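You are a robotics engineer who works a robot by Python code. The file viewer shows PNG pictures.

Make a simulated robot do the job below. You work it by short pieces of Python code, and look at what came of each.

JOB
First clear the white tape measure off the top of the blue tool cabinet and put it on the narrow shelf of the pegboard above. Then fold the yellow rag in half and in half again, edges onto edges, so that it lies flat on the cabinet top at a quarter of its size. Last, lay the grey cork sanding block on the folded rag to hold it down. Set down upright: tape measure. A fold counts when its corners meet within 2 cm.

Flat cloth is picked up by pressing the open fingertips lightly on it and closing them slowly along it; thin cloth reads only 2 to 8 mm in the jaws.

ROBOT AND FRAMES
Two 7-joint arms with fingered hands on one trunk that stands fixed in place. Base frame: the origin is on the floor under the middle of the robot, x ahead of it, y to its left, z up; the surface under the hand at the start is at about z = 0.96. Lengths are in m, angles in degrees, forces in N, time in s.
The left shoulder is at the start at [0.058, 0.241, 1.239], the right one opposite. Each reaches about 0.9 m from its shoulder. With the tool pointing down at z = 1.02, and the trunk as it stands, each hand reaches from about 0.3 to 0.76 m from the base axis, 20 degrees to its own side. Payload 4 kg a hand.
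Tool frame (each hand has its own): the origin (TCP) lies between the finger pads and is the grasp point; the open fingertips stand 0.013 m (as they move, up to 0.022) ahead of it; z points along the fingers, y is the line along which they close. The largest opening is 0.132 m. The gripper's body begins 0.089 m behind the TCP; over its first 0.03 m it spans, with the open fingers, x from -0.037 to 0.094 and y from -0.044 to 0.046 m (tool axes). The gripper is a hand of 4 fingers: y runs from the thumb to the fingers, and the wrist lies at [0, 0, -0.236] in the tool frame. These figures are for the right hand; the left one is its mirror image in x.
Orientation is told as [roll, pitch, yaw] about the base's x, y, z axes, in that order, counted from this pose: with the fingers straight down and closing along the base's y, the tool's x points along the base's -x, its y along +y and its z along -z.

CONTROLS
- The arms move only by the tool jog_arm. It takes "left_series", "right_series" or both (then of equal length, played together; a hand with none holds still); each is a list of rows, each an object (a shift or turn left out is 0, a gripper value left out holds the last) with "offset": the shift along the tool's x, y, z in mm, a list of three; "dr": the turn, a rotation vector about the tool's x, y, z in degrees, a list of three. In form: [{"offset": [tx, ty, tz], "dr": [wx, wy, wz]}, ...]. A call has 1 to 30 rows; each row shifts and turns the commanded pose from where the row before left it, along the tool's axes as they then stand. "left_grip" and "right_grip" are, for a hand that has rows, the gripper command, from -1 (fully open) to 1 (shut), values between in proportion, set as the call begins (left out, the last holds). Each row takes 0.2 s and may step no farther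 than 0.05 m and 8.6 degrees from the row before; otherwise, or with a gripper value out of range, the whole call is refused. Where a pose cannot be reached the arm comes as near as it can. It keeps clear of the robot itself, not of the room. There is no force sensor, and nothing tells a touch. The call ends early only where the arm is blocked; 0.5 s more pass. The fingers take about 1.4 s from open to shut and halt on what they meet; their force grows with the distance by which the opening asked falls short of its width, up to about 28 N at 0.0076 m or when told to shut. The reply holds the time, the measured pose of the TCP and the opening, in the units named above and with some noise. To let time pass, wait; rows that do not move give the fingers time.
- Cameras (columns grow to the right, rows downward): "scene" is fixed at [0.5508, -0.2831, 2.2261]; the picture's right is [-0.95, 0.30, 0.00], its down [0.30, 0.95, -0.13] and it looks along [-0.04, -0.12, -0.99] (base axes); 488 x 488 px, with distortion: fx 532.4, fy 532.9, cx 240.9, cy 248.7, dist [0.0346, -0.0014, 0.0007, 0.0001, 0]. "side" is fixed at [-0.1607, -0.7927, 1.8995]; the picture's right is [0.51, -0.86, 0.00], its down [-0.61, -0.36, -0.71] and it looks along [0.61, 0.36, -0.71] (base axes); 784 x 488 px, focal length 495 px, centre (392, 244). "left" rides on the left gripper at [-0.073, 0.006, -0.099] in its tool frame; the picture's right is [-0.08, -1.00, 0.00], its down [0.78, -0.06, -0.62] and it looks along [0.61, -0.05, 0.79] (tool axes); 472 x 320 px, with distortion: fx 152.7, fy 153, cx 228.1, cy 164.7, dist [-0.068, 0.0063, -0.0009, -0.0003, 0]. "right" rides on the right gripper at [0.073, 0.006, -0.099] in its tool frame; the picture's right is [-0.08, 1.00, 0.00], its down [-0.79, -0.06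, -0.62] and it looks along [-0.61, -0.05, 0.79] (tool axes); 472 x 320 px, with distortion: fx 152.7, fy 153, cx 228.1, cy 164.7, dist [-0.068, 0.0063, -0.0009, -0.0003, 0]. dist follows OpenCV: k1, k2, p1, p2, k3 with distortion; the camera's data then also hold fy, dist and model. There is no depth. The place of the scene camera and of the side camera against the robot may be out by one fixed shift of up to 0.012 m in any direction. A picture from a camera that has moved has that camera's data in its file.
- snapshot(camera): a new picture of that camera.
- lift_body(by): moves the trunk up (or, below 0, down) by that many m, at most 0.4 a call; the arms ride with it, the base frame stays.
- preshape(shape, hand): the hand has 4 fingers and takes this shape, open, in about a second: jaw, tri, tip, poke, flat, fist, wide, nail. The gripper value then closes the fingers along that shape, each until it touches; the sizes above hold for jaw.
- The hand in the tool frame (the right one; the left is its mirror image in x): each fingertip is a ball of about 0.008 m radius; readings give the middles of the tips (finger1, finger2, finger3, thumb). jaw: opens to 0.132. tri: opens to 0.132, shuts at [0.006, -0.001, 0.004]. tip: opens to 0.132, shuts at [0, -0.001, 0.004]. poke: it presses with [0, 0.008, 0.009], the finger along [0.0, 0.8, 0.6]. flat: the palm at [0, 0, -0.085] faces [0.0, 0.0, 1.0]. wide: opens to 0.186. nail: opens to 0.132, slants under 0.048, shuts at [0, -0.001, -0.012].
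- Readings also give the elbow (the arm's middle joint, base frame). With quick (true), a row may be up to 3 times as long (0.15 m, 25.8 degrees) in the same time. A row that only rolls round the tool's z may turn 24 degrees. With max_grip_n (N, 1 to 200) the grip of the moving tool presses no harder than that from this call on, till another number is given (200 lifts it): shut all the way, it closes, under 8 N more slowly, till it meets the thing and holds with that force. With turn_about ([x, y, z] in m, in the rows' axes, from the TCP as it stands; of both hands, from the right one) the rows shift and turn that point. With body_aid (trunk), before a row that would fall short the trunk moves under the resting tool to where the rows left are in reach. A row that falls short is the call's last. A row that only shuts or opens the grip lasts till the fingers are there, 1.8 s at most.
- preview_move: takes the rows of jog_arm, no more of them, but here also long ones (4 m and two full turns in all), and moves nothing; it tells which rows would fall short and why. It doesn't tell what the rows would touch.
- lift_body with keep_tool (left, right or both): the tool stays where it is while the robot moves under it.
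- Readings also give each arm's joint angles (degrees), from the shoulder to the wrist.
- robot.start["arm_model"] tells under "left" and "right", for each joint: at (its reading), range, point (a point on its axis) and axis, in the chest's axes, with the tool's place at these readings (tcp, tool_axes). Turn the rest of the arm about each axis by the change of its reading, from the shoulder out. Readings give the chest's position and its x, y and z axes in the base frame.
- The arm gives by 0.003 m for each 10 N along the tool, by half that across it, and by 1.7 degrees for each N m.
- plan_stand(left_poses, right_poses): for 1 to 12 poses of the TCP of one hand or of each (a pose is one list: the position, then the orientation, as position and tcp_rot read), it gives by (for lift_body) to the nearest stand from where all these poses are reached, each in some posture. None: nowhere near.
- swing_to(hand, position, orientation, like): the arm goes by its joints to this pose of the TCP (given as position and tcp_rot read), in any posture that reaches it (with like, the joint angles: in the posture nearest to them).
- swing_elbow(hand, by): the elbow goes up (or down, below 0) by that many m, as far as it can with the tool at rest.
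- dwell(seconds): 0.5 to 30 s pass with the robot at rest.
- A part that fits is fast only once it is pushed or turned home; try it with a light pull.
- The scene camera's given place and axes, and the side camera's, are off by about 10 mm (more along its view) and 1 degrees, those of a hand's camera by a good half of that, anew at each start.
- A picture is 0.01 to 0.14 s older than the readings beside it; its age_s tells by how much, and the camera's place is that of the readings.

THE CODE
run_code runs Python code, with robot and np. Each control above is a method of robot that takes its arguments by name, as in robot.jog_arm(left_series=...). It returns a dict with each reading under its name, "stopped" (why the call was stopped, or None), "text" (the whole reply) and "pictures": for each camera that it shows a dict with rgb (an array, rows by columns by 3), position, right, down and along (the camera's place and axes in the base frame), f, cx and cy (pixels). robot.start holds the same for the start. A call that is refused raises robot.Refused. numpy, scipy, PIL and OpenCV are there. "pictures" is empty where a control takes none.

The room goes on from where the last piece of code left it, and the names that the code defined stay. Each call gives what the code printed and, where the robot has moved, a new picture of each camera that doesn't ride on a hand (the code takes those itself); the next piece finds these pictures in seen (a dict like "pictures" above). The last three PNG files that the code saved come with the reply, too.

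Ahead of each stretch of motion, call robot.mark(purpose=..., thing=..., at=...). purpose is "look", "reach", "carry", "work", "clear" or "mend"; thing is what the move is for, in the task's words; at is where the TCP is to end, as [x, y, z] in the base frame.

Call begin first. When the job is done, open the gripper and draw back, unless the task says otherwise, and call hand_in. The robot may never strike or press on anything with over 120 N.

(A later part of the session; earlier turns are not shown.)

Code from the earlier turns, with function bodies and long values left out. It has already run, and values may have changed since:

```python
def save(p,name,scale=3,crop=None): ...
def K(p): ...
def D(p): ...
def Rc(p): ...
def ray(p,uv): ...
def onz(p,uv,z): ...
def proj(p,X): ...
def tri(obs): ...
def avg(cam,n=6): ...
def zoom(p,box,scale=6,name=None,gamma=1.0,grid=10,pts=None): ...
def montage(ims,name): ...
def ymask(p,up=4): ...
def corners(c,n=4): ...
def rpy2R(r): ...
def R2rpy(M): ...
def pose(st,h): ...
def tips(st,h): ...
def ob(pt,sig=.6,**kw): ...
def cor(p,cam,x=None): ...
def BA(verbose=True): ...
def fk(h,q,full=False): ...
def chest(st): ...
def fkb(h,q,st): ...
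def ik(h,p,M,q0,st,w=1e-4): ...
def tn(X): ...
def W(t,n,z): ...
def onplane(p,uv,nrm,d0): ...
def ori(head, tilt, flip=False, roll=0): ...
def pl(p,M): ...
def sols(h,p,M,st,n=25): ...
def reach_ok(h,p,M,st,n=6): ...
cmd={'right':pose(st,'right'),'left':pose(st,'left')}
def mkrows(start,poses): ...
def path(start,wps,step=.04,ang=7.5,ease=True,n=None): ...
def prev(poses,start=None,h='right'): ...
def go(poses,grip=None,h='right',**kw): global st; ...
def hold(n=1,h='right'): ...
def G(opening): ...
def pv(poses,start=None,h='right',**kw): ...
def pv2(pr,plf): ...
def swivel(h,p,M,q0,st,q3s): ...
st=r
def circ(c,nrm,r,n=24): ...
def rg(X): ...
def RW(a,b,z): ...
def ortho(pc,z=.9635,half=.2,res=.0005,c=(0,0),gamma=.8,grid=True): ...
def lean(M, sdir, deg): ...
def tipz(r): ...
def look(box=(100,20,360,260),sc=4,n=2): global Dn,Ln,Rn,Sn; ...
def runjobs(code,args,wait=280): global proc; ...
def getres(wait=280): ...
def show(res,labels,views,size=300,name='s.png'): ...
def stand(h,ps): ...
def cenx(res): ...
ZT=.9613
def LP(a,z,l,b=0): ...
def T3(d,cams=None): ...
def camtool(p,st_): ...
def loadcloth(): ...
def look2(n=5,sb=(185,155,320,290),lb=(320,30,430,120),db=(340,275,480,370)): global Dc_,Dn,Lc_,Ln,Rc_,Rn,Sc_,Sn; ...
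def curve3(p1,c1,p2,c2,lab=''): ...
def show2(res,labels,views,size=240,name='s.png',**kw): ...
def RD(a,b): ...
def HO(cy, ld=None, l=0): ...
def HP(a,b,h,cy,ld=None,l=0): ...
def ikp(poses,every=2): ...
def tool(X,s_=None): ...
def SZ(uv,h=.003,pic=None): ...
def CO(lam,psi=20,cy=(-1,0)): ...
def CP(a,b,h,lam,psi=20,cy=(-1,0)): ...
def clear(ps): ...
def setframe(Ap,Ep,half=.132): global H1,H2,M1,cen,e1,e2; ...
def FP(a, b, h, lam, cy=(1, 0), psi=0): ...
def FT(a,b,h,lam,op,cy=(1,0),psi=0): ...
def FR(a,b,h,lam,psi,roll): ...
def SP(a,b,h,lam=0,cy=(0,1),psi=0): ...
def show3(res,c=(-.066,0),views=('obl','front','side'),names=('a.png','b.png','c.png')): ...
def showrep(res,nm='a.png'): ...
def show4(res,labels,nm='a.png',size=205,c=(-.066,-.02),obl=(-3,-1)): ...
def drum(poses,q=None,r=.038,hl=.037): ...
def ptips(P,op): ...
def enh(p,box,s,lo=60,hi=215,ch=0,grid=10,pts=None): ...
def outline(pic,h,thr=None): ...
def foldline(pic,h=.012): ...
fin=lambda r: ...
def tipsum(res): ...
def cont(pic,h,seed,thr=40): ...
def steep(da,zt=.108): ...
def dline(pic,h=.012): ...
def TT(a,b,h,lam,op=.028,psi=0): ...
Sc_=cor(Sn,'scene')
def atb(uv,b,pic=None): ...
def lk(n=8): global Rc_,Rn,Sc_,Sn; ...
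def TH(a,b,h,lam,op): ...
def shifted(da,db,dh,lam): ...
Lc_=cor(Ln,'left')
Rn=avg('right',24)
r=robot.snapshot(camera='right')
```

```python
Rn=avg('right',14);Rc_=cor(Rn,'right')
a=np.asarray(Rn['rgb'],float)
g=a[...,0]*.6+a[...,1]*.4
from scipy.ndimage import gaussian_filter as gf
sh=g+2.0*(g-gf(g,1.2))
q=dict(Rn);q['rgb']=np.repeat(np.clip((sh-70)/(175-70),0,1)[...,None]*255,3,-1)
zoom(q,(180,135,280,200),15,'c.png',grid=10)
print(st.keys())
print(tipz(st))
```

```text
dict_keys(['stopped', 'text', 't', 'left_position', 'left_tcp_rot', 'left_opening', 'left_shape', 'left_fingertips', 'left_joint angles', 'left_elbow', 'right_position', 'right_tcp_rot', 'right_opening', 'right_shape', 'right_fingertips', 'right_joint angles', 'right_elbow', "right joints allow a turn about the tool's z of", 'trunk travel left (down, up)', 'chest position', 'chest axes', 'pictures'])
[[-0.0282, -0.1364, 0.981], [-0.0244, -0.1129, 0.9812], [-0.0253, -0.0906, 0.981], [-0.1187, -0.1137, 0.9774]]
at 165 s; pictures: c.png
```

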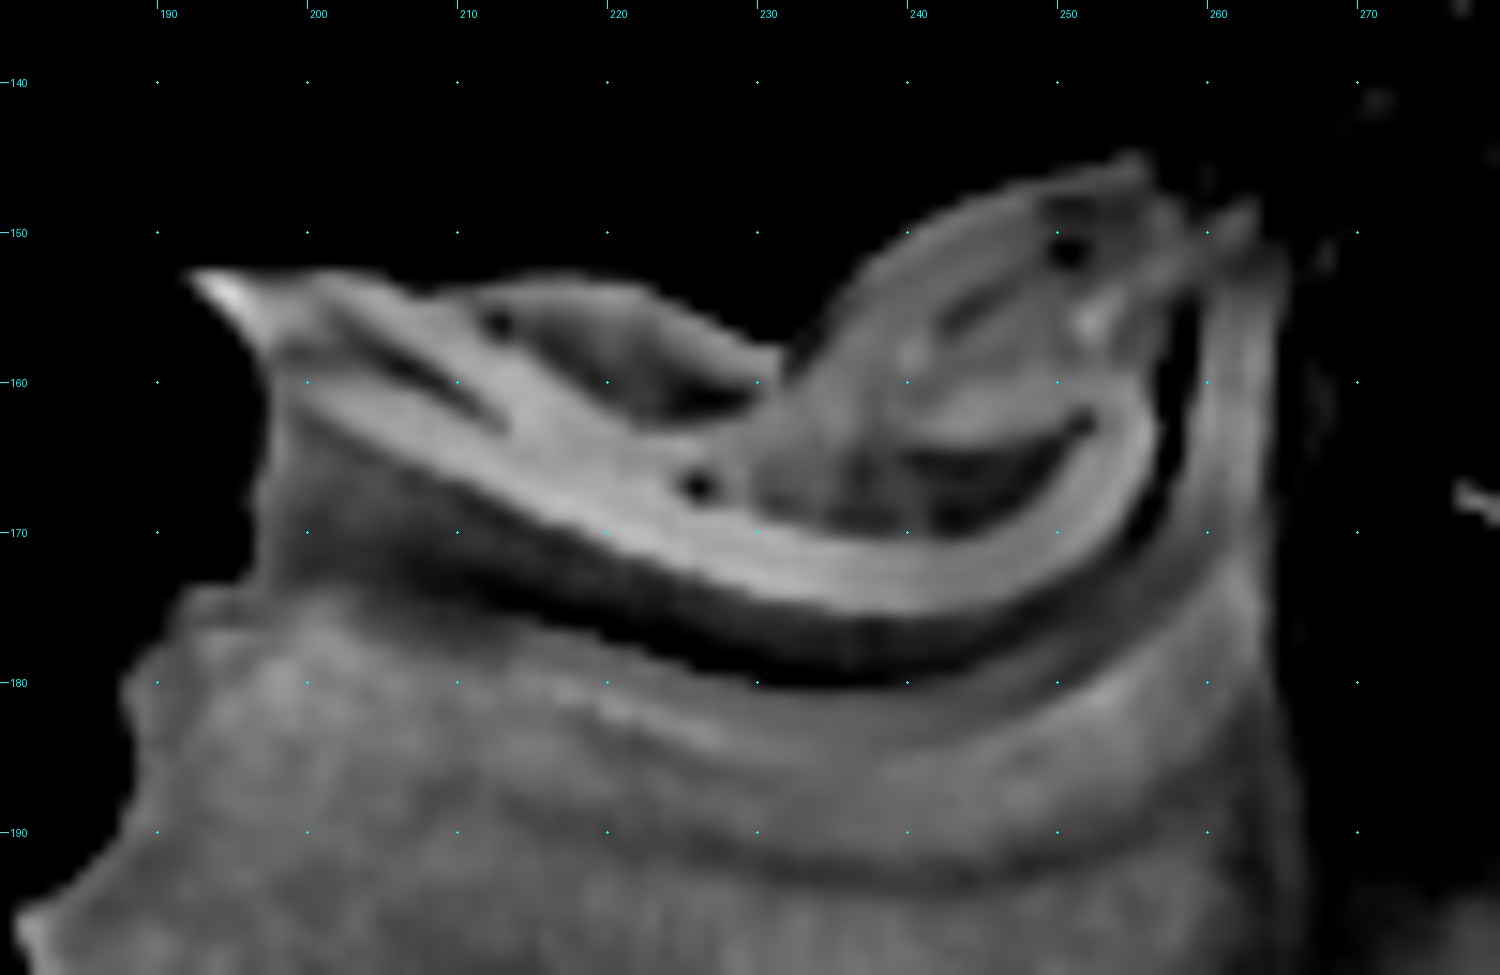

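```python
r=robot.preview_move(right_series=[{"offset":[0,0,0],"dr":[0,0,0]}])
print(r.keys());print(r['text'][:600])
def onb(pic,uv,b):
    X0=onz(pic,uv,ZT);X1=onz(pic,uv,ZT+.03);r0,r1=rg(X0),rg(X1);t=(b-r0[1])/(r1[1]-r0[1]);return (r0+t*(r1-r0)-[0,0,ZT]).round(4)
for n,pts in dict(inner=[(199,160.5),(210,164),(220,168),(230,172),(240,173),(248,170),(254,163),(250,161),(242,162),(239,160),(250,157),(262,149)],second=[(200,154),(210,158),(222,165),(232,163),(238,153),(246,149),(255,145)],bottom=[(208,154),(220,154),(231,159)],outer=[(195,175),(215,178),(235,183),(250,179),(258,172),(262,160),(262,150)]).items():
    print(n)
    for b in ([-.125,-.12] if n!='outer' else [-.115,-.108]):
        P=np.array([onb(Rc_,u,b) for u in pts]);print(b,P[:,[0,2]].tolist(),'len',np.linalg.norm(np.diff(P,axis=0),axis=1).sum().round(4))
print('thumb ball',[SZ((184.5,162),h,Rc_) for h in (.016,)],'fingers',[SZ(u,.02,Rc_) for u in [(276,131),(278,157),(276,178)]])
```

```text
dict_keys(['stopped', 'text', 'every row is in reach', 'right fingertips at the last pose, as now bent (base frame)', 'pictures'])
every row is in reach
right fingertips at the last pose, as now bent (base frame): [[0.411, -0.366, 0.979], [0.422, -0.387, 0.98], [0.43, -0.408, 0.98], [0.349, -0.41, 0.977]]
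inner
-0.125 [[-0.0957, 0.032], [-0.0877, 0.0374], [-0.0809, 0.0428], [-0.0747, 0.0477], [-0.0687, 0.0496], [-0.0633, 0.0476], [-0.0582, 0.0411], [-0.0604, 0.0385], [-0.0659, 0.0387], [-0.0676, 0.0361], [-0.0596, 0.0339], [-0.049, 0.0253]] len 0.0805
-0.12 [[-0.0972, 0.0249], [-0.0886, 0.0307], [-0.0813, 0.0365], [-0.0746, 0.0419], [-0.0681, 0.044], [-0.0623, 0.0417], [-0.0568, 0.0348], [-0.0592, 0.0319], [-0.0651, 0.0322], [-0.067, 0.0294], [-0.0583, 0.027], [-0.0468, 0.0177]] len 0.0871
second
-0.125 [[-0.0956, 0.0237], [-0.0879, 0.0302], [-0.0795, 0.0398], [-0.0727, 0.0387], [-0.0673, 0.0274], [-0.0607, 0.0231], [-0.0529, 0.0187]] len 0.0591
-0.12 [[-0.0972, 0.016], [-0.0888, 0.023], [-0.0798, 0.0333], [-0.0724, 0.0322], [-0.0666, 0.02], [-0.0595, 0.0154], [-0.051, 0.0105]] len 0.0639
bottom
-0.125 [[-0.0895, 0.0248], [-0.0805, 0.0264], [-0.073, 0.034]] len 0.0198
-0.12 [[-0.0906, 0.0171], [-0.0809, 0.0189], [-0.0728, 0.0271]] len 0.0214
outer
-0.115 [[-0.1003, 0.0356], [-0.0855, 0.0409], [-0.0721, 0.0478], [-0.0615, 0.0455], [-0.0546, 0.0392], [-0.0484, 0.0257], [-0.045, 0.0116]] len 0.0803
-0.108 [[-0.1026, 0.0274], [-0.0864, 0.0333], [-0.0717, 0.0408], [-0.0601, 0.0382], [-0.0526, 0.0314], [-0.0458, 0.0165], [-0.042, 0.0011]] len 0.088
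thumb ball [array([-0.1115, -0.1137,  0.016 ])] fingers [array([-0.0379, -0.1361,  0.02  ]), array([-0.0334, -0.1121,  0.02  ]), array([-0.0322, -0.0881,  0.02  ])]
at 165 s; pictures: scene, side
```

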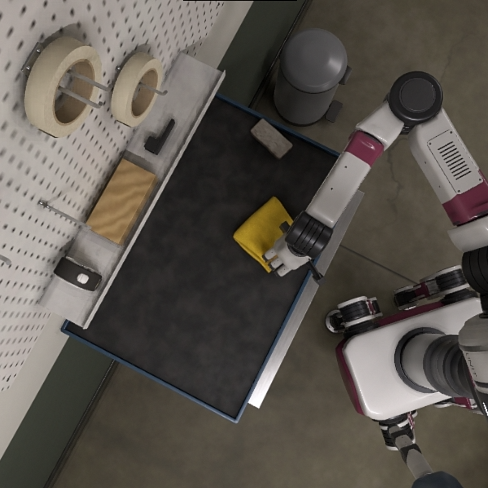

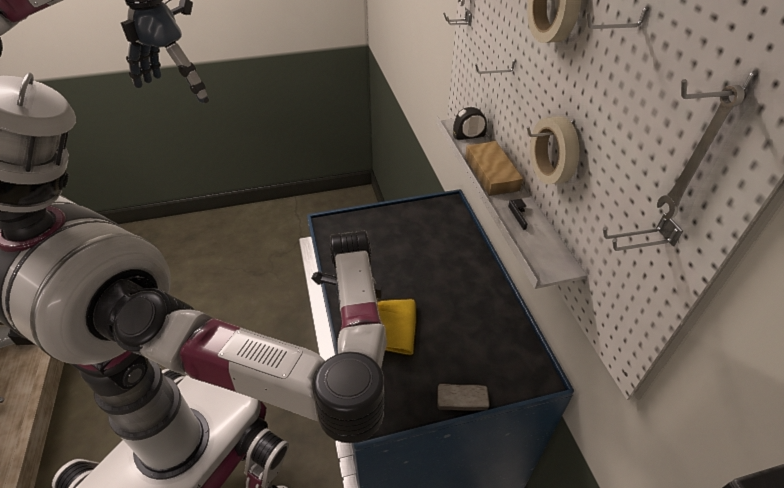

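```python
P=shifted(-.019,.003,-.0027,2.9)
print(ptips(cmd['right'],.0585),ptips(P,.086))
robot.mark(purpose='mend',thing='yellow rag',at=P[0].round(4).tolist())
go(path(cmd['right'],[P],n=2,ease=False),grip=G(.086),max_grip_n=2)
print(tipz(st))
def now():
    r=robot.preview_move(right_series=[{"offset":[0,0,0],"dr":[0,0,0]}])
    t=rg(np.array(r['right fingertips at the last pose, as now bent (base frame)']))-[0,0,ZT]
    print('tips now',t.round(4).tolist(),'opening',(np.linalg.norm(t[1]-t[3])-.018).round(4));return t
def sharp(box=(150,125,300,210),s=10,lo=60,hi=185,name='c.png'):
    a=np.asarray(Rn['rgb'],float);g=a[...,0]*.6+a[...,1]*.4
    sh=g+1.6*(g-gf(g,1.2));q=dict(Rn);q['rgb']=np.repeat(np.clip((sh-lo)/(hi-lo),0,1)[...,None]*255,3,-1)*.8+a*.2
    zoom(q,box,s,name,grid=10)
lk(10);sharp(name='b.png');now()
```

```text
[[-0.0349 -0.1365  0.0181]
 [-0.0349 -0.1135  0.0181]
 [-0.0349 -0.0905  0.0181]
 [-0.1093 -0.1135  0.0148]] [[-0.0281 -0.1365  0.0188]
 [-0.0281 -0.1135  0.0188]
 [-0.0281 -0.0905  0.0188]
 [-0.1301 -0.1135  0.0146]]
t 165.8 stopped None pos [ 0.3782 -0.4001  0.9835] err mm [0.1 1.3 1. ] rot err [ 0.1 -0.6 -0.2] open 0.0833 q [115.4, 87.5, 62.0, 127.3, -93.2, -82.8, 21.9] elbow [0.1034, -0.5818, 1.2429] chest [0.0369, 0.0004, 1.2383]
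[[-0.0278, -0.1369, 0.9819], [-0.0265, -0.1144, 0.9817], [-0.0269, -0.0913, 0.9824], [-0.1305, -0.1148, 0.9763]]
tips now [[-0.0289, -0.1365, 0.0187], [-0.0255, -0.1144, 0.0187], [-0.0247, -0.091, 0.0187], [-0.1308, -0.1138, 0.0157]] opening 0.0873
at 166 s; pictures: scene, side, c.png, a.png, b.png
```

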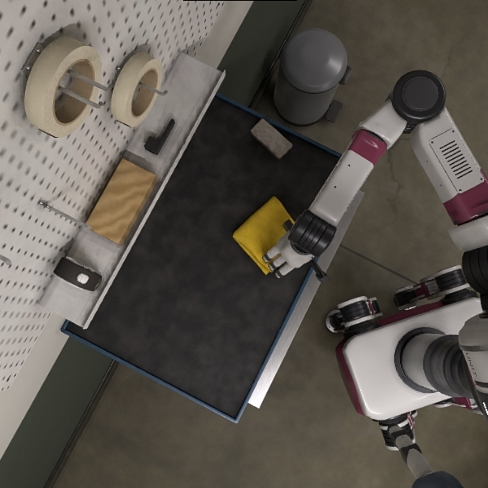

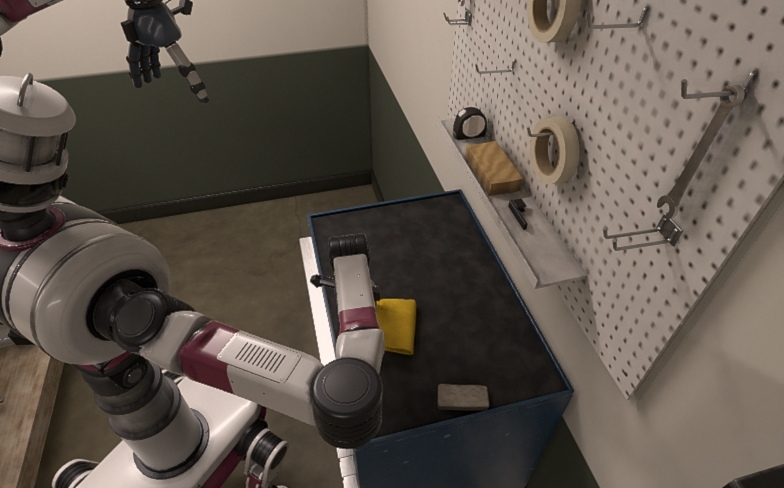

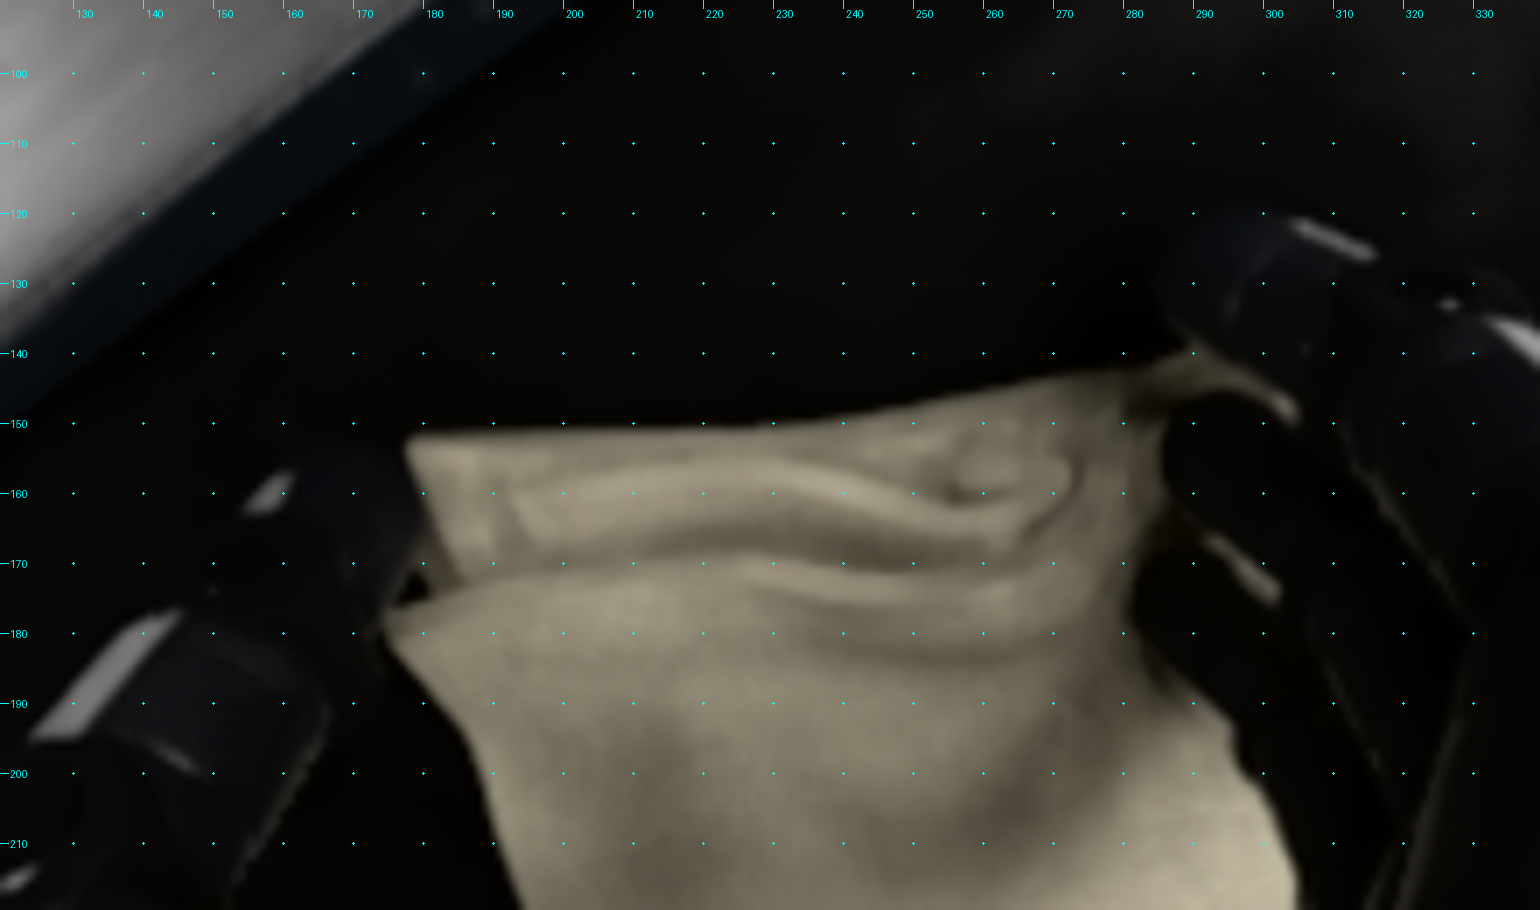

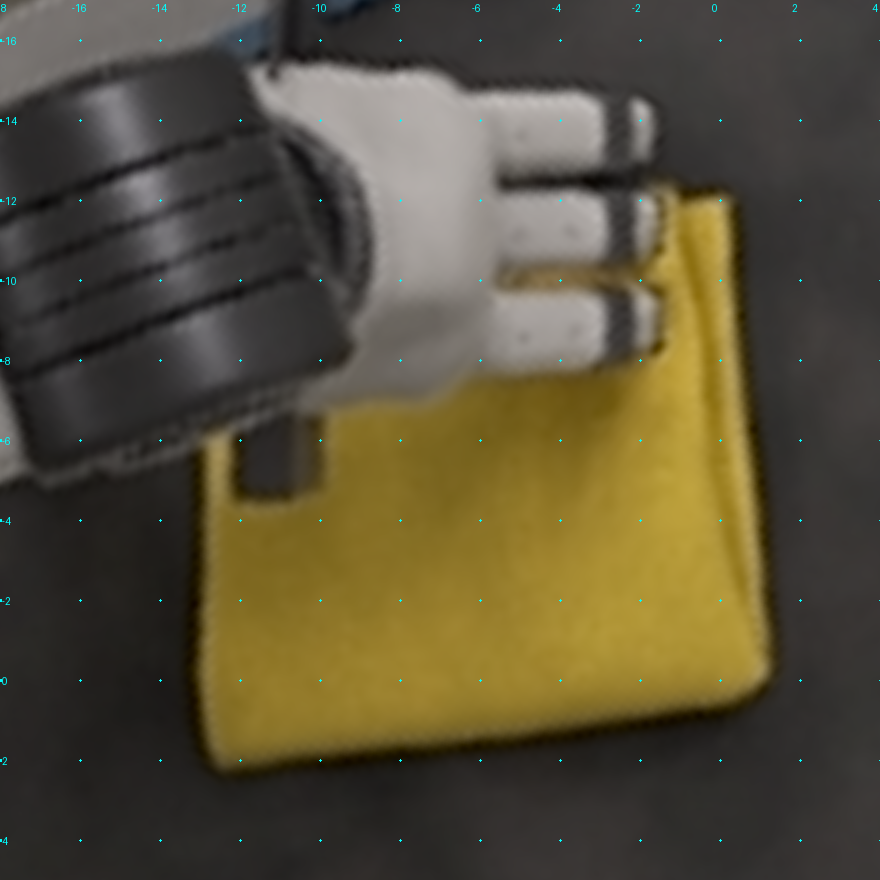

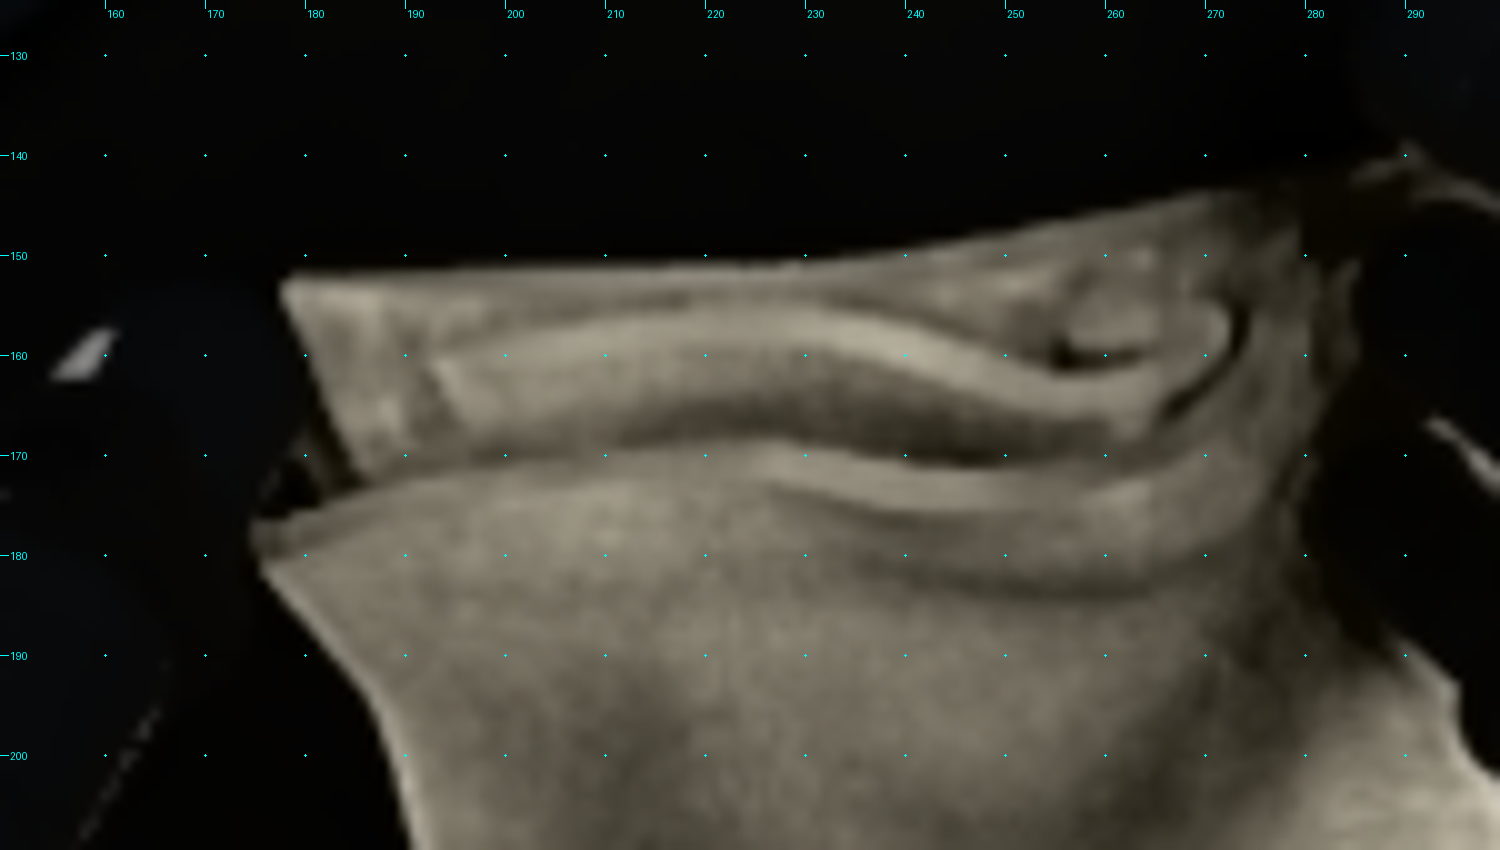

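```python
K=dict(B=((178,153),.002),A=((185,154.5),.006),C=((193,160.5),.010),E=((175,179),.014))
XK={k:SZ(u,h,Rc_) for k,(u,h) in K.items()}
for k,v in XK.items():print(k,v)
import itertools
for a_,b_ in itertools.combinations(XK,2):print(a_,b_,np.linalg.norm(XK[a_]-XK[b_]).round(4),np.linalg.norm((XK[a_]-XK[b_])[:2]).round(4))
for n,pts in dict(inner=[(193,160.5),(210,157.5),(225,156),(240,159),(256,164),(265,163),(271,157),(266,156),(257,158),(258,153),(270,149)]).items():
    for b in [-.122,-.118]:
        P=np.array([onb(Rc_,u,b) for u in pts]);print(b,P[:,[0,2]].tolist(),'len',np.linalg.norm(np.diff(P,axis=0),axis=1).sum().round(4))
look2(5,sb=(215,175,335,295),lb=(315,50,405,135),db=(330,265,450,375))
sharp((235,135,295,190),22,70,170)
```

```text
Traceback (most recent call last):
  File "code175", line 2, in <module>
    XK={k:SZ(u,h,Rc_) for k,(u,h) in K.items()}
          ~~^^^^^^^^^
  File "code66", line 6, in SZ
    def SZ(uv,h=.003,pic=None): return (rg(onz(pic or Sc_,uv,ZT+h))-[0,0,ZT]).round(4)
                                           ~~~^^^^^^^^^^^^^^^^^^^^
  File "code2", line 12, in onz
    d=ray(p,uv);o=np.array(p['position']);return o+d*(z-o[2])/d[2]
  File "code2", line 9, in ray
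    n=cv2.undistortPointsIter(np.array([[uv]],float),K(p),D(p),None,None,(cv2.TERM_CRITERIA_COUNT|cv2.TERM_CRITERIA_EPS,100,1e-9))[0,0]
                                                     ~^^^
TypeError: 'dict' object is not callable
at 166 s; pictures: none, as the robot has not moved
```

```python
KK=K
def K(p): return np.array([[p.get('fx',p['f']),0,p['cx']],[0,p.get('fy',p['f']),p['cy']],[0,0,1.]])
print({k:v for k,v in Rc_.items() if k!='rgb'})
print('check thumb ball',SZ((169,163),.0157,Rc_))
XK={k:SZ(u,h,Rc_) for k,(u,h) in KK.items()}
for k,v in XK.items():print(k,v)
import itertools
for a_,b_ in itertools.combinations(XK,2):print(a_,b_,np.linalg.norm(XK[a_]-XK[b_]).round(4),np.linalg.norm((XK[a_]-XK[b_])[:2]).round(4))
for n,pts in dict(inner=[(193,160.5),(210,157.5),(225,156),(240,159),(256,164),(265,163),(271,157),(266,156),(257,158),(258,153),(270,149)]).items():
    for b in [-.122,-.118]:
        P=np.array([onb(Rc_,u,b) for u in pts]);print(b,P[:,[0,2]].tolist(),'len',np.linalg.norm(np.diff(P,axis=0),axis=1).sum().round(4))
look2(5,sb=(215,175,335,295),lb=(315,50,405,135),db=(330,265,450,375))
Rn=avg('right',14);sharp((235,135,295,190),18,70,170)
```

```text
{'position': array([ 0.35089847, -0.33076849,  1.08243318]), 'right': array([0.96970421, 0.23754278, 0.05698388]), 'down': array([ 0.15369539, -0.77459221,  0.61350194]), 'along': array([ 0.18987223, -0.58615726, -0.78763456]), 'f': 152.7, 'cx': 228.1, 'cy': 164.7, 'fy': 153.0, 'dist': array([-0.068 ,  0.0063, -0.0009, -0.0003,  0.    ]), 'model': 'radial', 'age_s': 0.015}
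check thumb ball [-0.1336 -0.1144  0.0157]
B [-0.1284 -0.1149  0.002 ]
A [-0.1211 -0.1151  0.006 ]
C [-0.1143 -0.1106  0.01  ]
E [-0.1346 -0.0941  0.014 ]
B A 0.0083 0.0073
B C 0.0168 0.0147
B E 0.0248 0.0217
A C 0.0091 0.0082
A E 0.0262 0.025
C E 0.0265 0.0262
-0.122 [[-0.1098, 0.0262], [-0.0968, 0.0243], [-0.0852, 0.0242], [-0.0743, 0.0299], [-0.0638, 0.0375], [-0.0574, 0.0374], [-0.0513, 0.031], [-0.0546, 0.0291], [-0.0617, 0.0306], [-0.0596, 0.0243], [-0.0491, 0.0202]] len 0.0942
-0.118 [[-0.1114, 0.0205], [-0.0976, 0.0186], [-0.0853, 0.0184], [-0.0737, 0.0244], [-0.0627, 0.0325], [-0.0558, 0.0324], [-0.0494, 0.0256], [-0.0529, 0.0236], [-0.0604, 0.0252], [-0.0582, 0.0185], [-0.047, 0.0142]] len 0.0999
at 166 s; pictures: a.png, b.png, c.png
```

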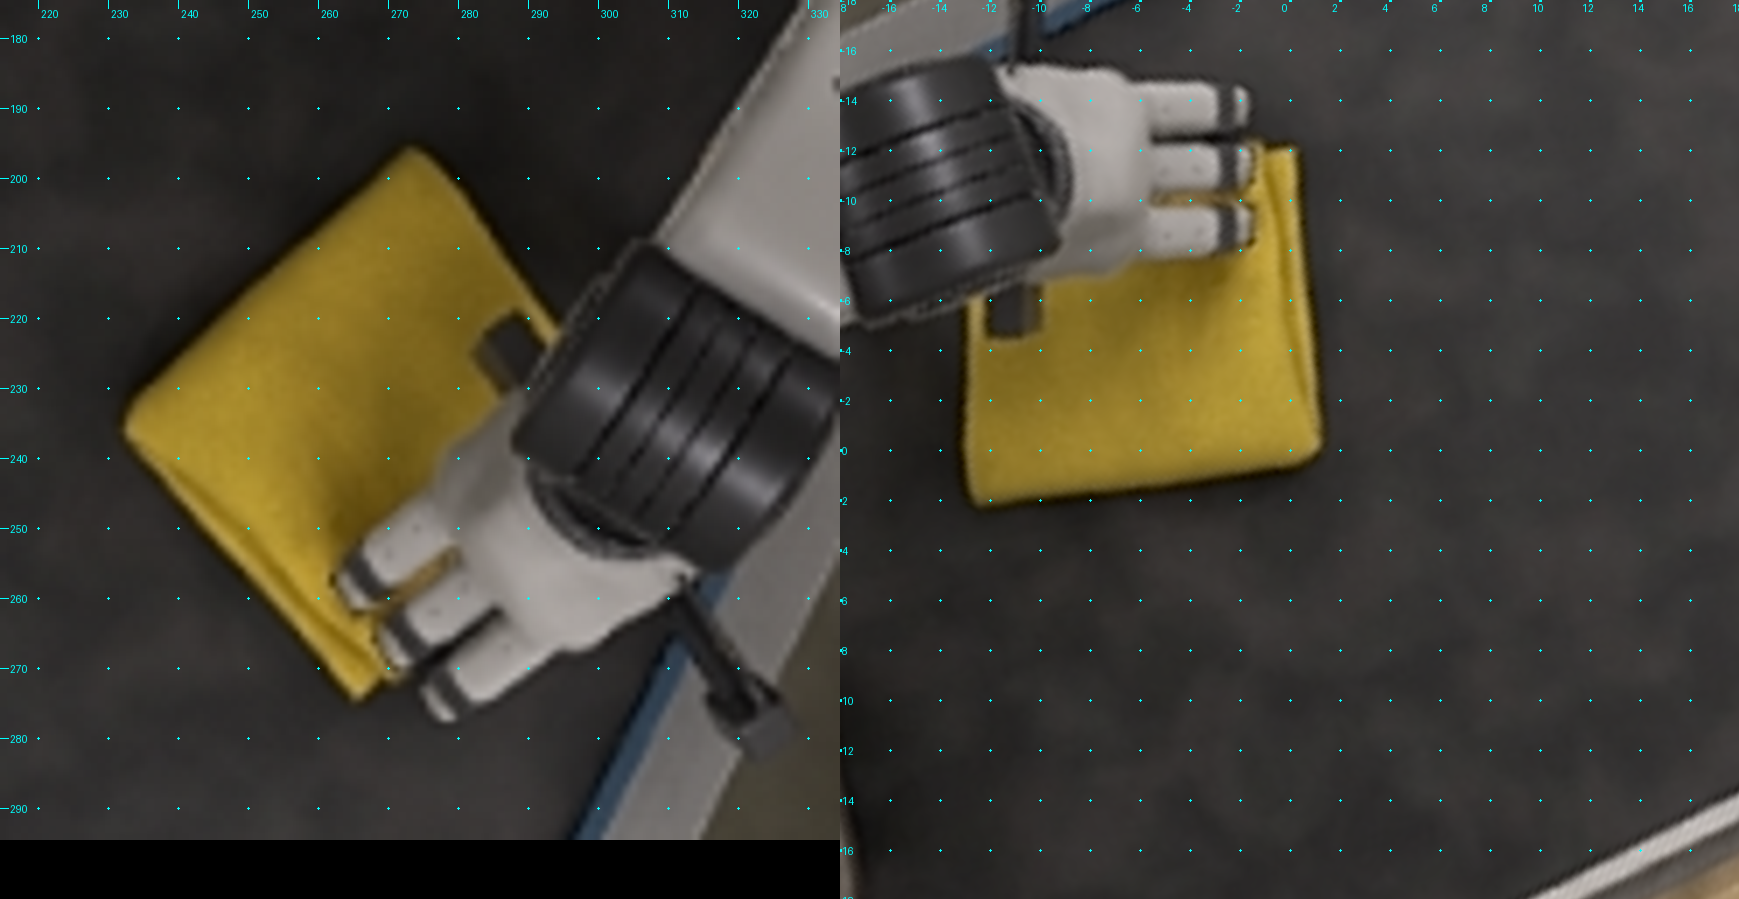

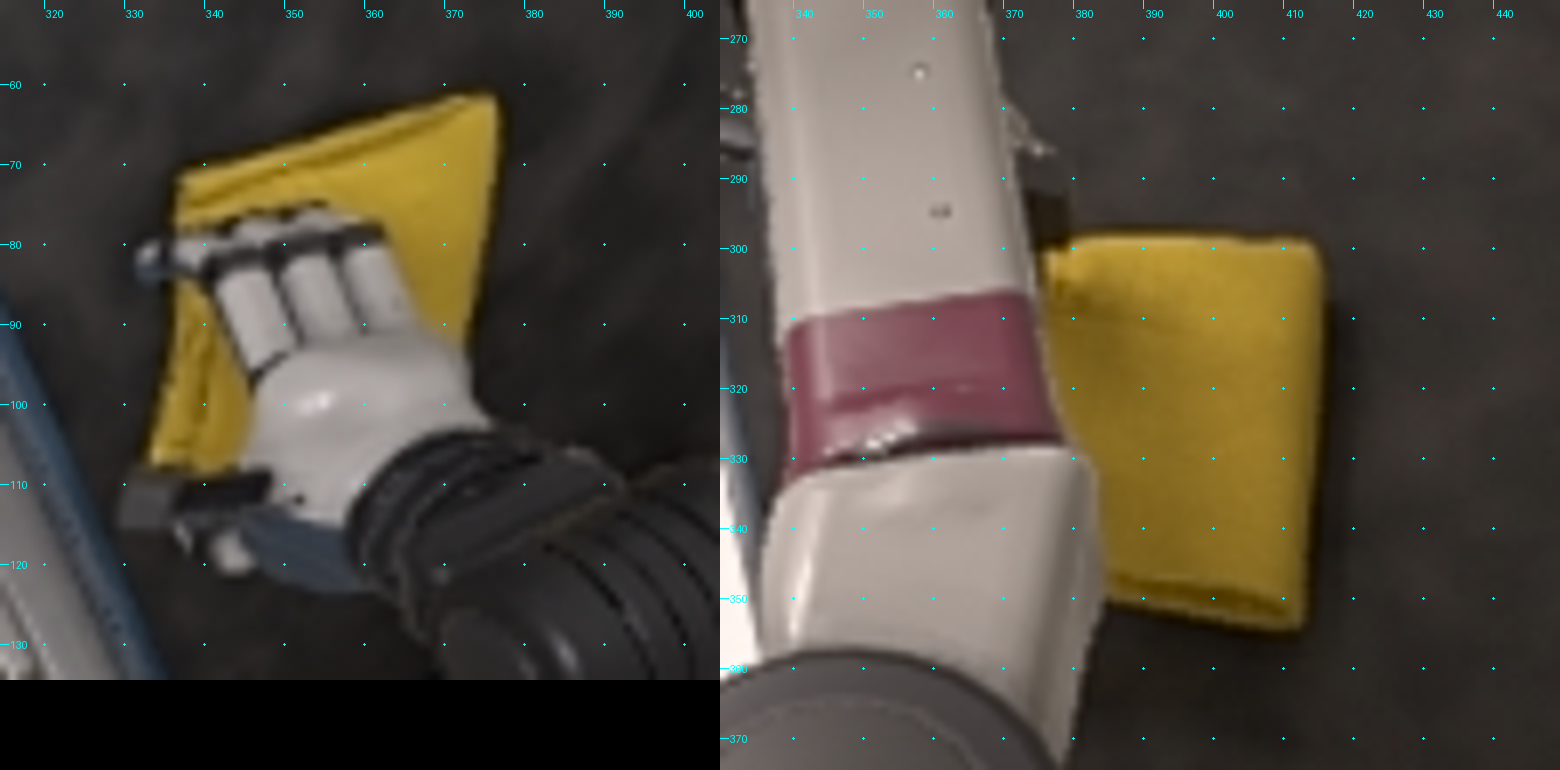

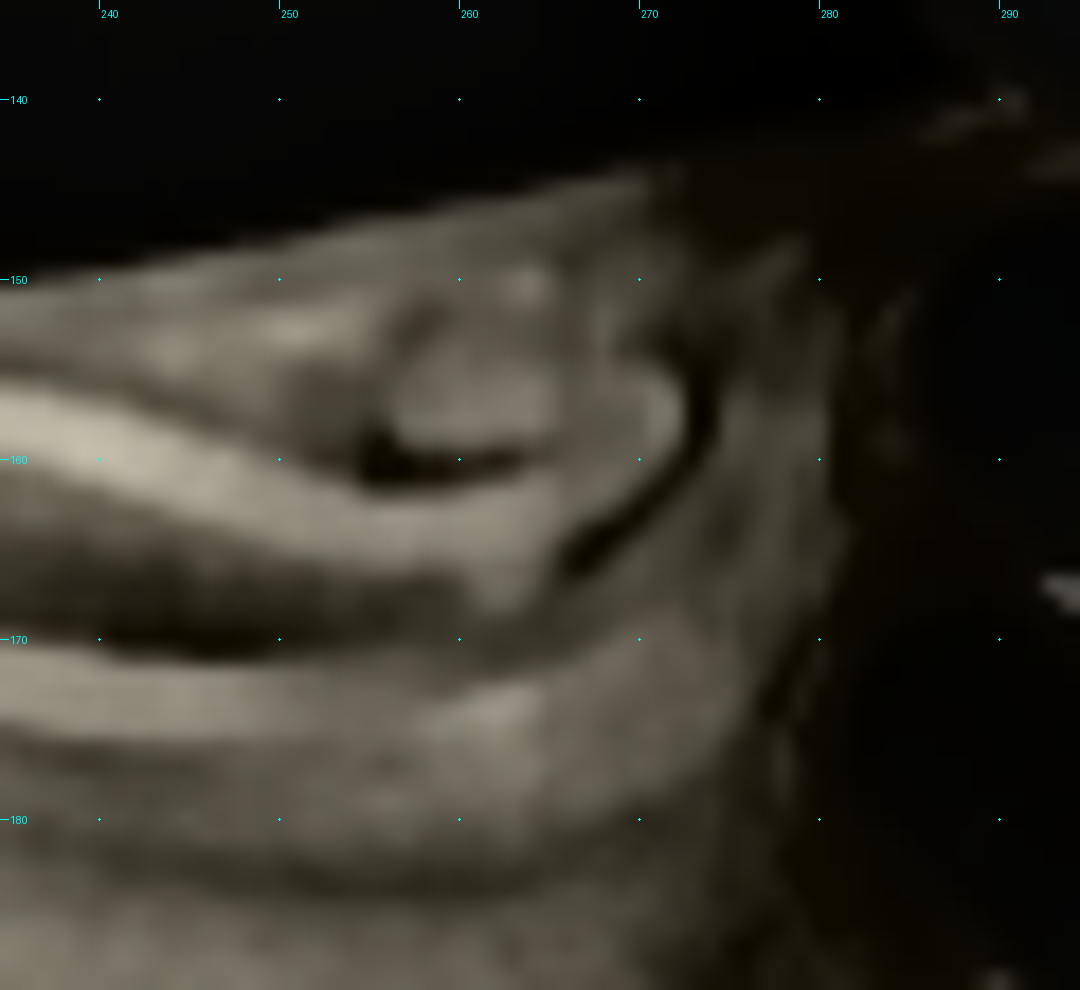

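```python
R166=Rc_;S166=Sc_;L166=Lc_
p,M=cmd['right']
P1=(p+[0,0,.016],M);P2=FP(-.064,-.100,.056,1.0,(1,0))
robot.mark(purpose='mend',thing='yellow rag',at=P2[0].round(4).tolist())
go(path(cmd['right'],[(p+[0,0,.02],M)],n=2,ease=False))
go(path(cmd['right'],[P2],n=3,ease=False),grip=G(.048))
lk(10);sharp((140,90,330,200),8,name='b.png');now()
```

```text
t 166.9 stopped None pos [ 0.3776 -0.401   1.0027] err mm [-0.5  0.4  0.2] rot err [-0.3  0.  -0.2] open 0.0869 q [117.5, 87.2, 63.5, 127.2, -90.7, -86.2, 21.9] elbow [0.1019, -0.5843, 1.2465] chest [0.037, 0.0002, 1.2382]
t 168.0 stopped None pos [ 0.3958 -0.4079  1.0189] err mm [-1.   1.6  1.6] rot err [-0.  -0.2 -0.1] open 0.0523 q [118.7, 83.6, 64.3, 122.0, -87.5, -88.3, 19.9] elbow [0.1205, -0.5782, 1.2549] chest [0.037, 0.0002, 1.2382]
tips now [[-0.031, -0.1235, 0.0517], [-0.0311, -0.1004, 0.0517], [-0.0312, -0.0773, 0.0507], [-0.1004, -0.1008, 0.0517]] opening 0.0513
at 168 s; pictures: scene, side, c.png, a.png, b.png
```

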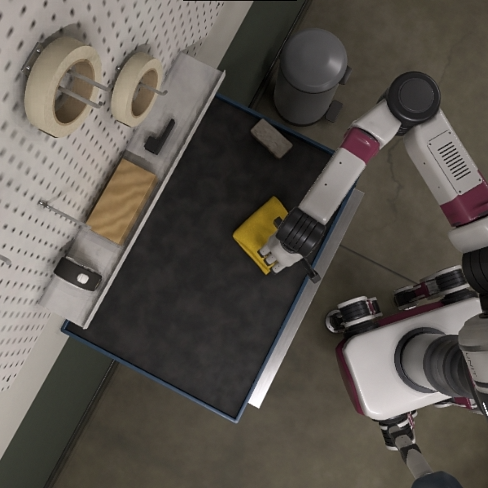

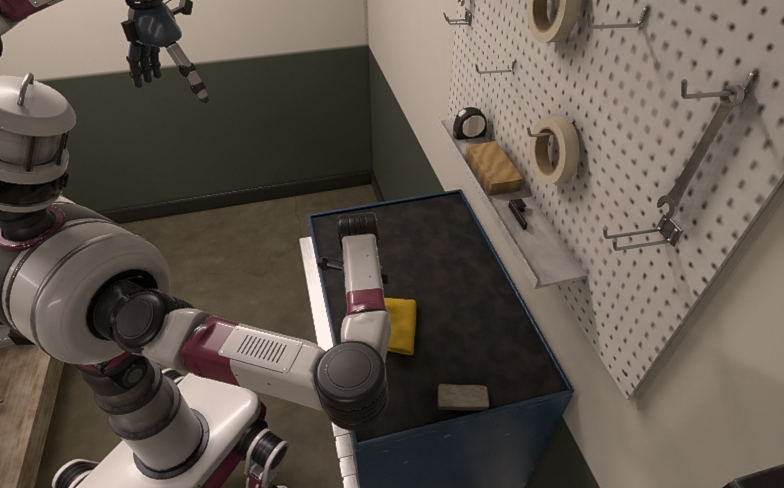

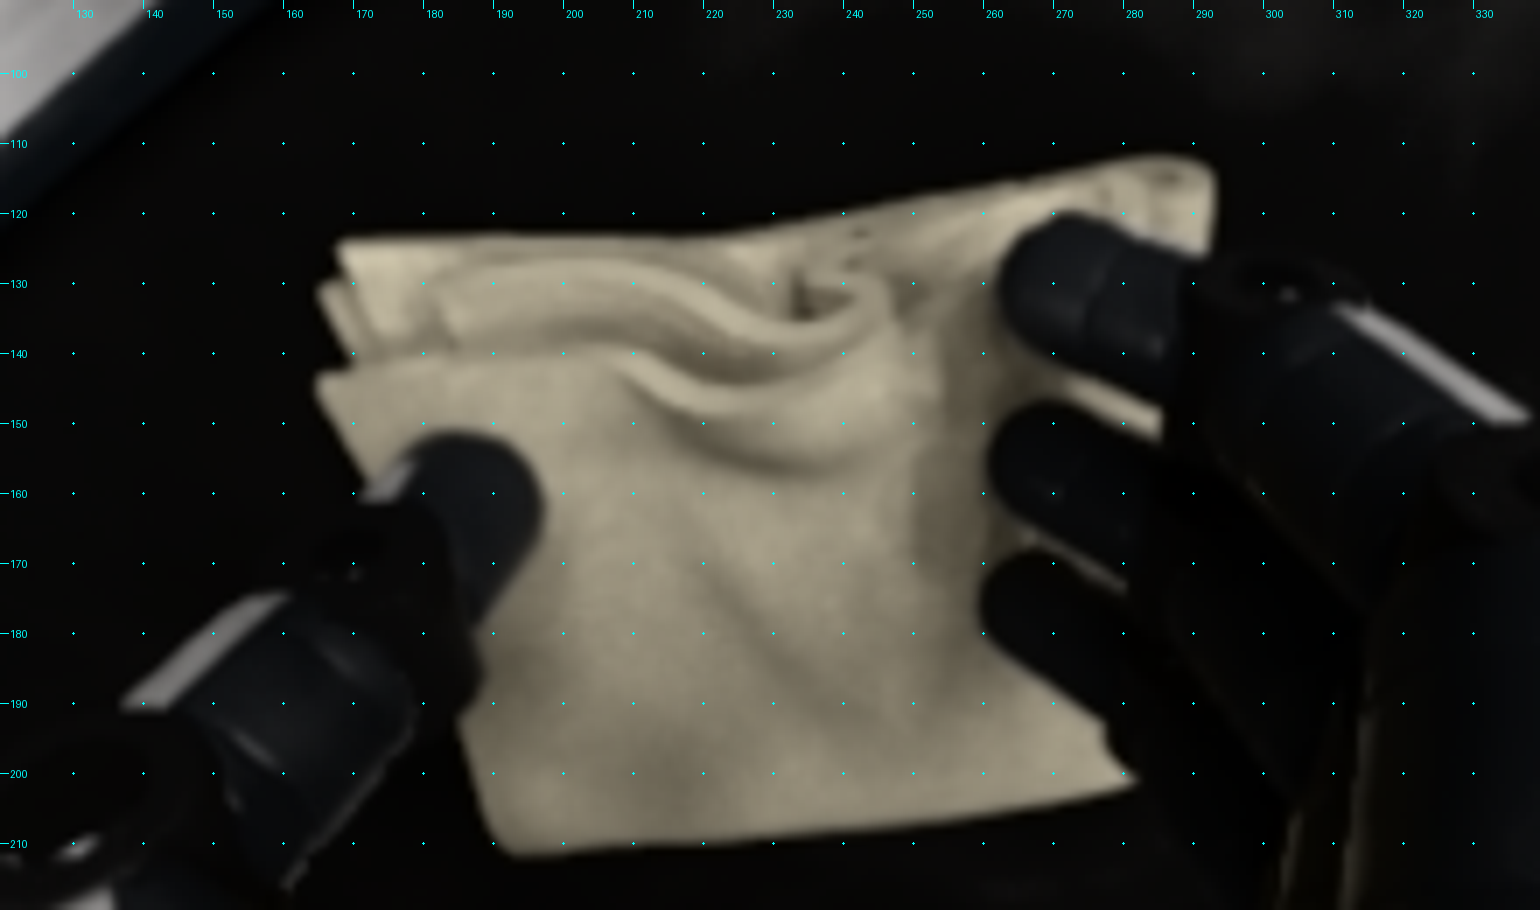

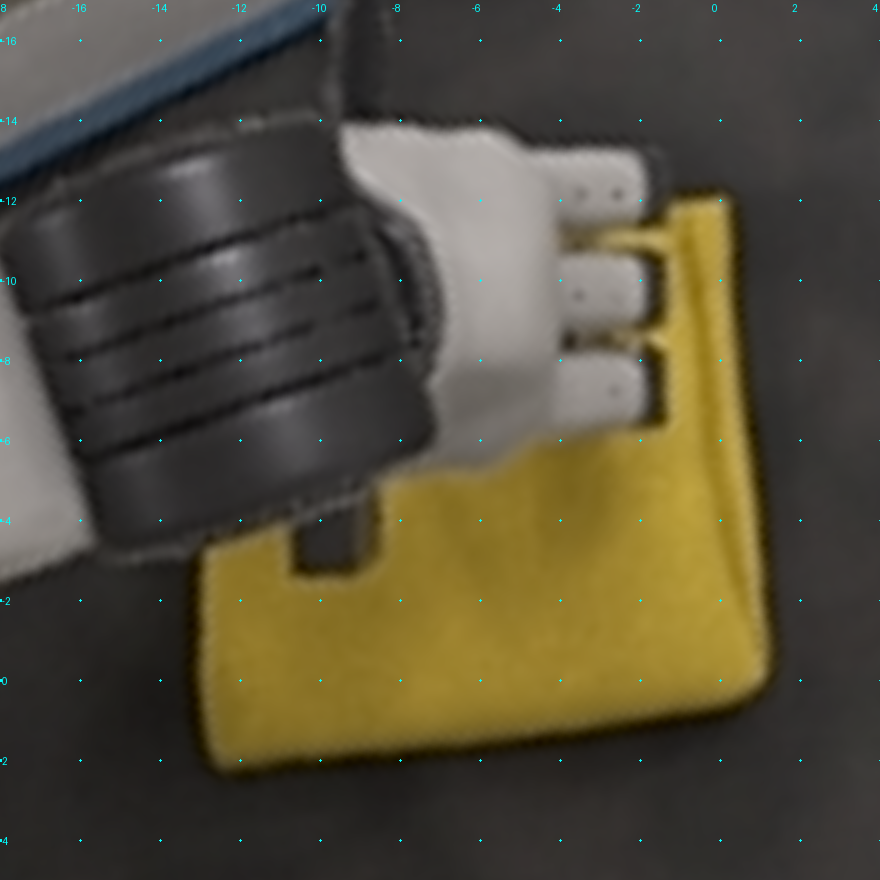

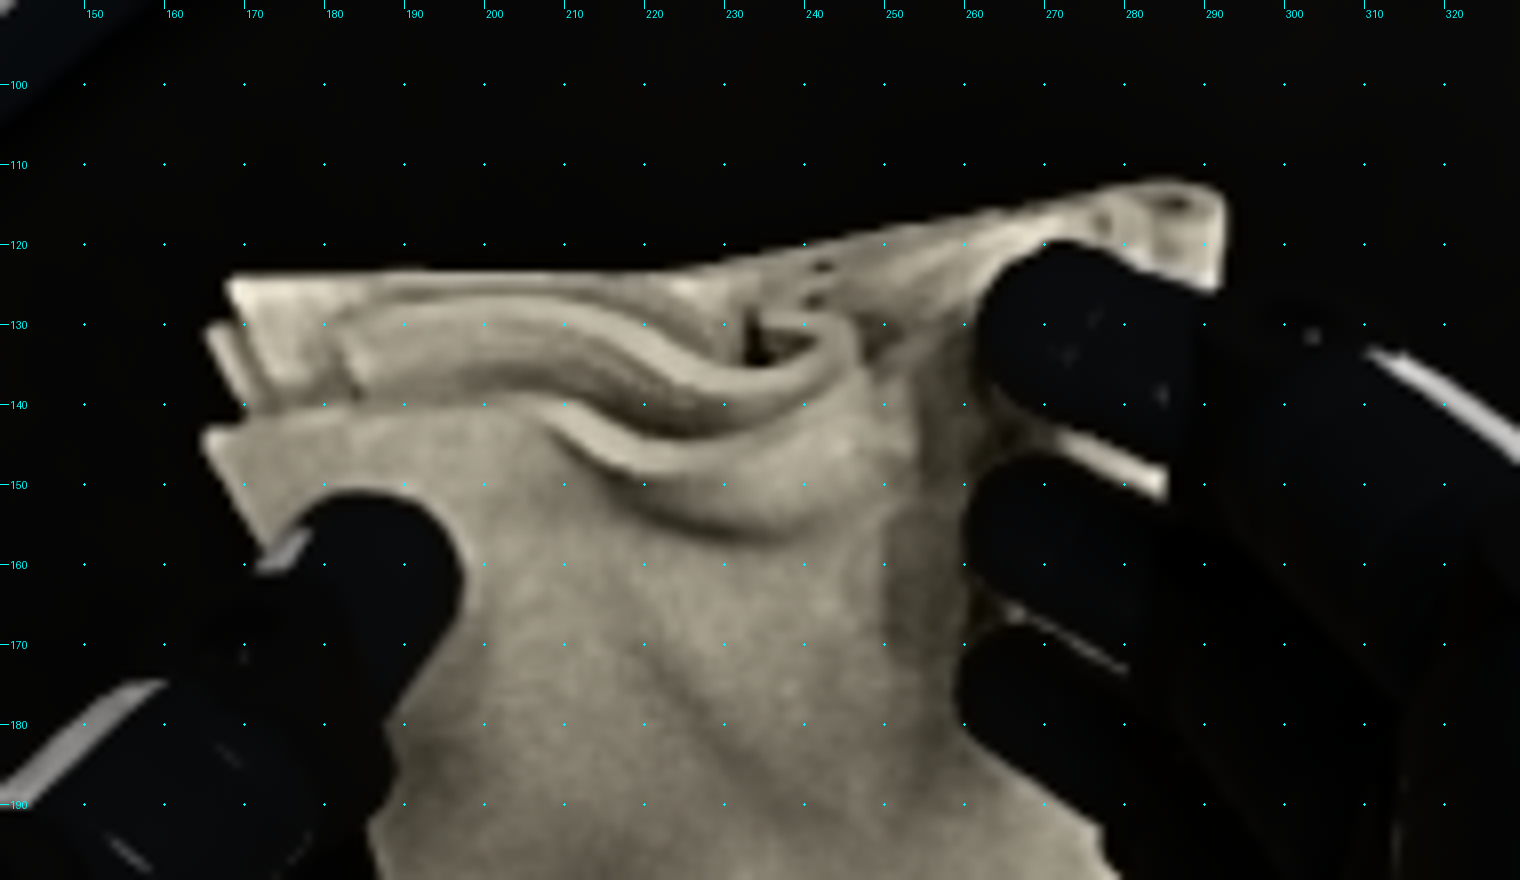

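```python
R168=Rc_;S168=Sc_
o=T3(dict(B=[(178,152.5),(168,124.5)],C=[(193,160),(181.5,130)],E=[(175,179),(165,144)],UB=[(271,157),(245,131)],LB=[(257,156),(234.5,128)]),cams=(R166,R168))
KK=dict(A=((165.5,130.5),.002),B=((168,124.5),.006),C=((181.5,130),.010),E=((165,144),.014),F1=((292,115),.004),F2=((281,118),.012))
XK={k:SZ(u,h,Rc_) for k,(u,h) in KK.items()}
for k,v in XK.items():print(k,v)
for a_,b_ in itertools.combinations('ABCE',2):print(a_,b_,np.linalg.norm(XK[a_]-XK[b_]).round(4),np.linalg.norm((XK[a_]-XK[b_])[:2]).round(4))
print('inner edge',[SZ(u,.01,Rc_).tolist() for u in [(190,128),(200,127.5),(208,128.5)]])
print('outer edge',[SZ(u,.014,Rc_).tolist() for u in [(175,142.5),(190,141.5),(205,140.5)]])
print('bottom edge',[SZ(u,.004,Rc_).tolist() for u in [(190,124),(210,124),(225,123.5),(240,121),(260,117.5),(280,113)]])
Rn=avg('right',20);sharp((205,105,295,165),17,80,190)
look=avg('left',8);enh(look,(320,55,385,125),14,lo=50,hi=215).save('b.png')
```

```text
B [-0.1275 -0.1177  0.0064] [[-0.9, 0.5], [0.8, -0.4]]
C [-0.1137 -0.1128  0.0126] [[-0.2, 0.1], [0.2, -0.1]]
E [-0.1277 -0.1074  0.0291] [[-0.3, 0.1], [0.2, -0.1]]
UB [-0.0485 -0.1109  0.0189] [[-2.0, 2.2], [1.7, -2.0]]
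LB [-0.0593 -0.1127  0.0165] [[-1.1, 1.0], [0.9, -0.9]]
A [-0.1352 -0.1092  0.002 ]
B [-0.1286 -0.1173  0.006 ]
C [-0.1148 -0.1116  0.01  ]
E [-0.1353 -0.0992  0.014 ]
F1 [ 0.0007 -0.1159  0.004 ]
F2 [-0.0135 -0.1167  0.012 ]
A B 0.0112 0.0104
A C 0.022 0.0205
A E 0.0156 0.01
B C 0.0155 0.0149
B E 0.0209 0.0193
C E 0.0243 0.024
inner edge [[-0.1055, -0.1129, 0.01], [-0.0952, -0.1125, 0.01], [-0.0872, -0.1107, 0.01]]
outer edge [[-0.124, -0.0999, 0.014], [-0.1079, -0.0996, 0.014], [-0.0919, -0.0993, 0.014]]
bottom edge [[-0.1062, -0.1148, 0.004], [-0.0853, -0.1128, 0.004], [-0.0695, -0.112, 0.004], [-0.0537, -0.1134, 0.004], [-0.0328, -0.1156, 0.004], [-0.0123, -0.1189, 0.004]]
at 168 s; pictures: c.png, b.png
```

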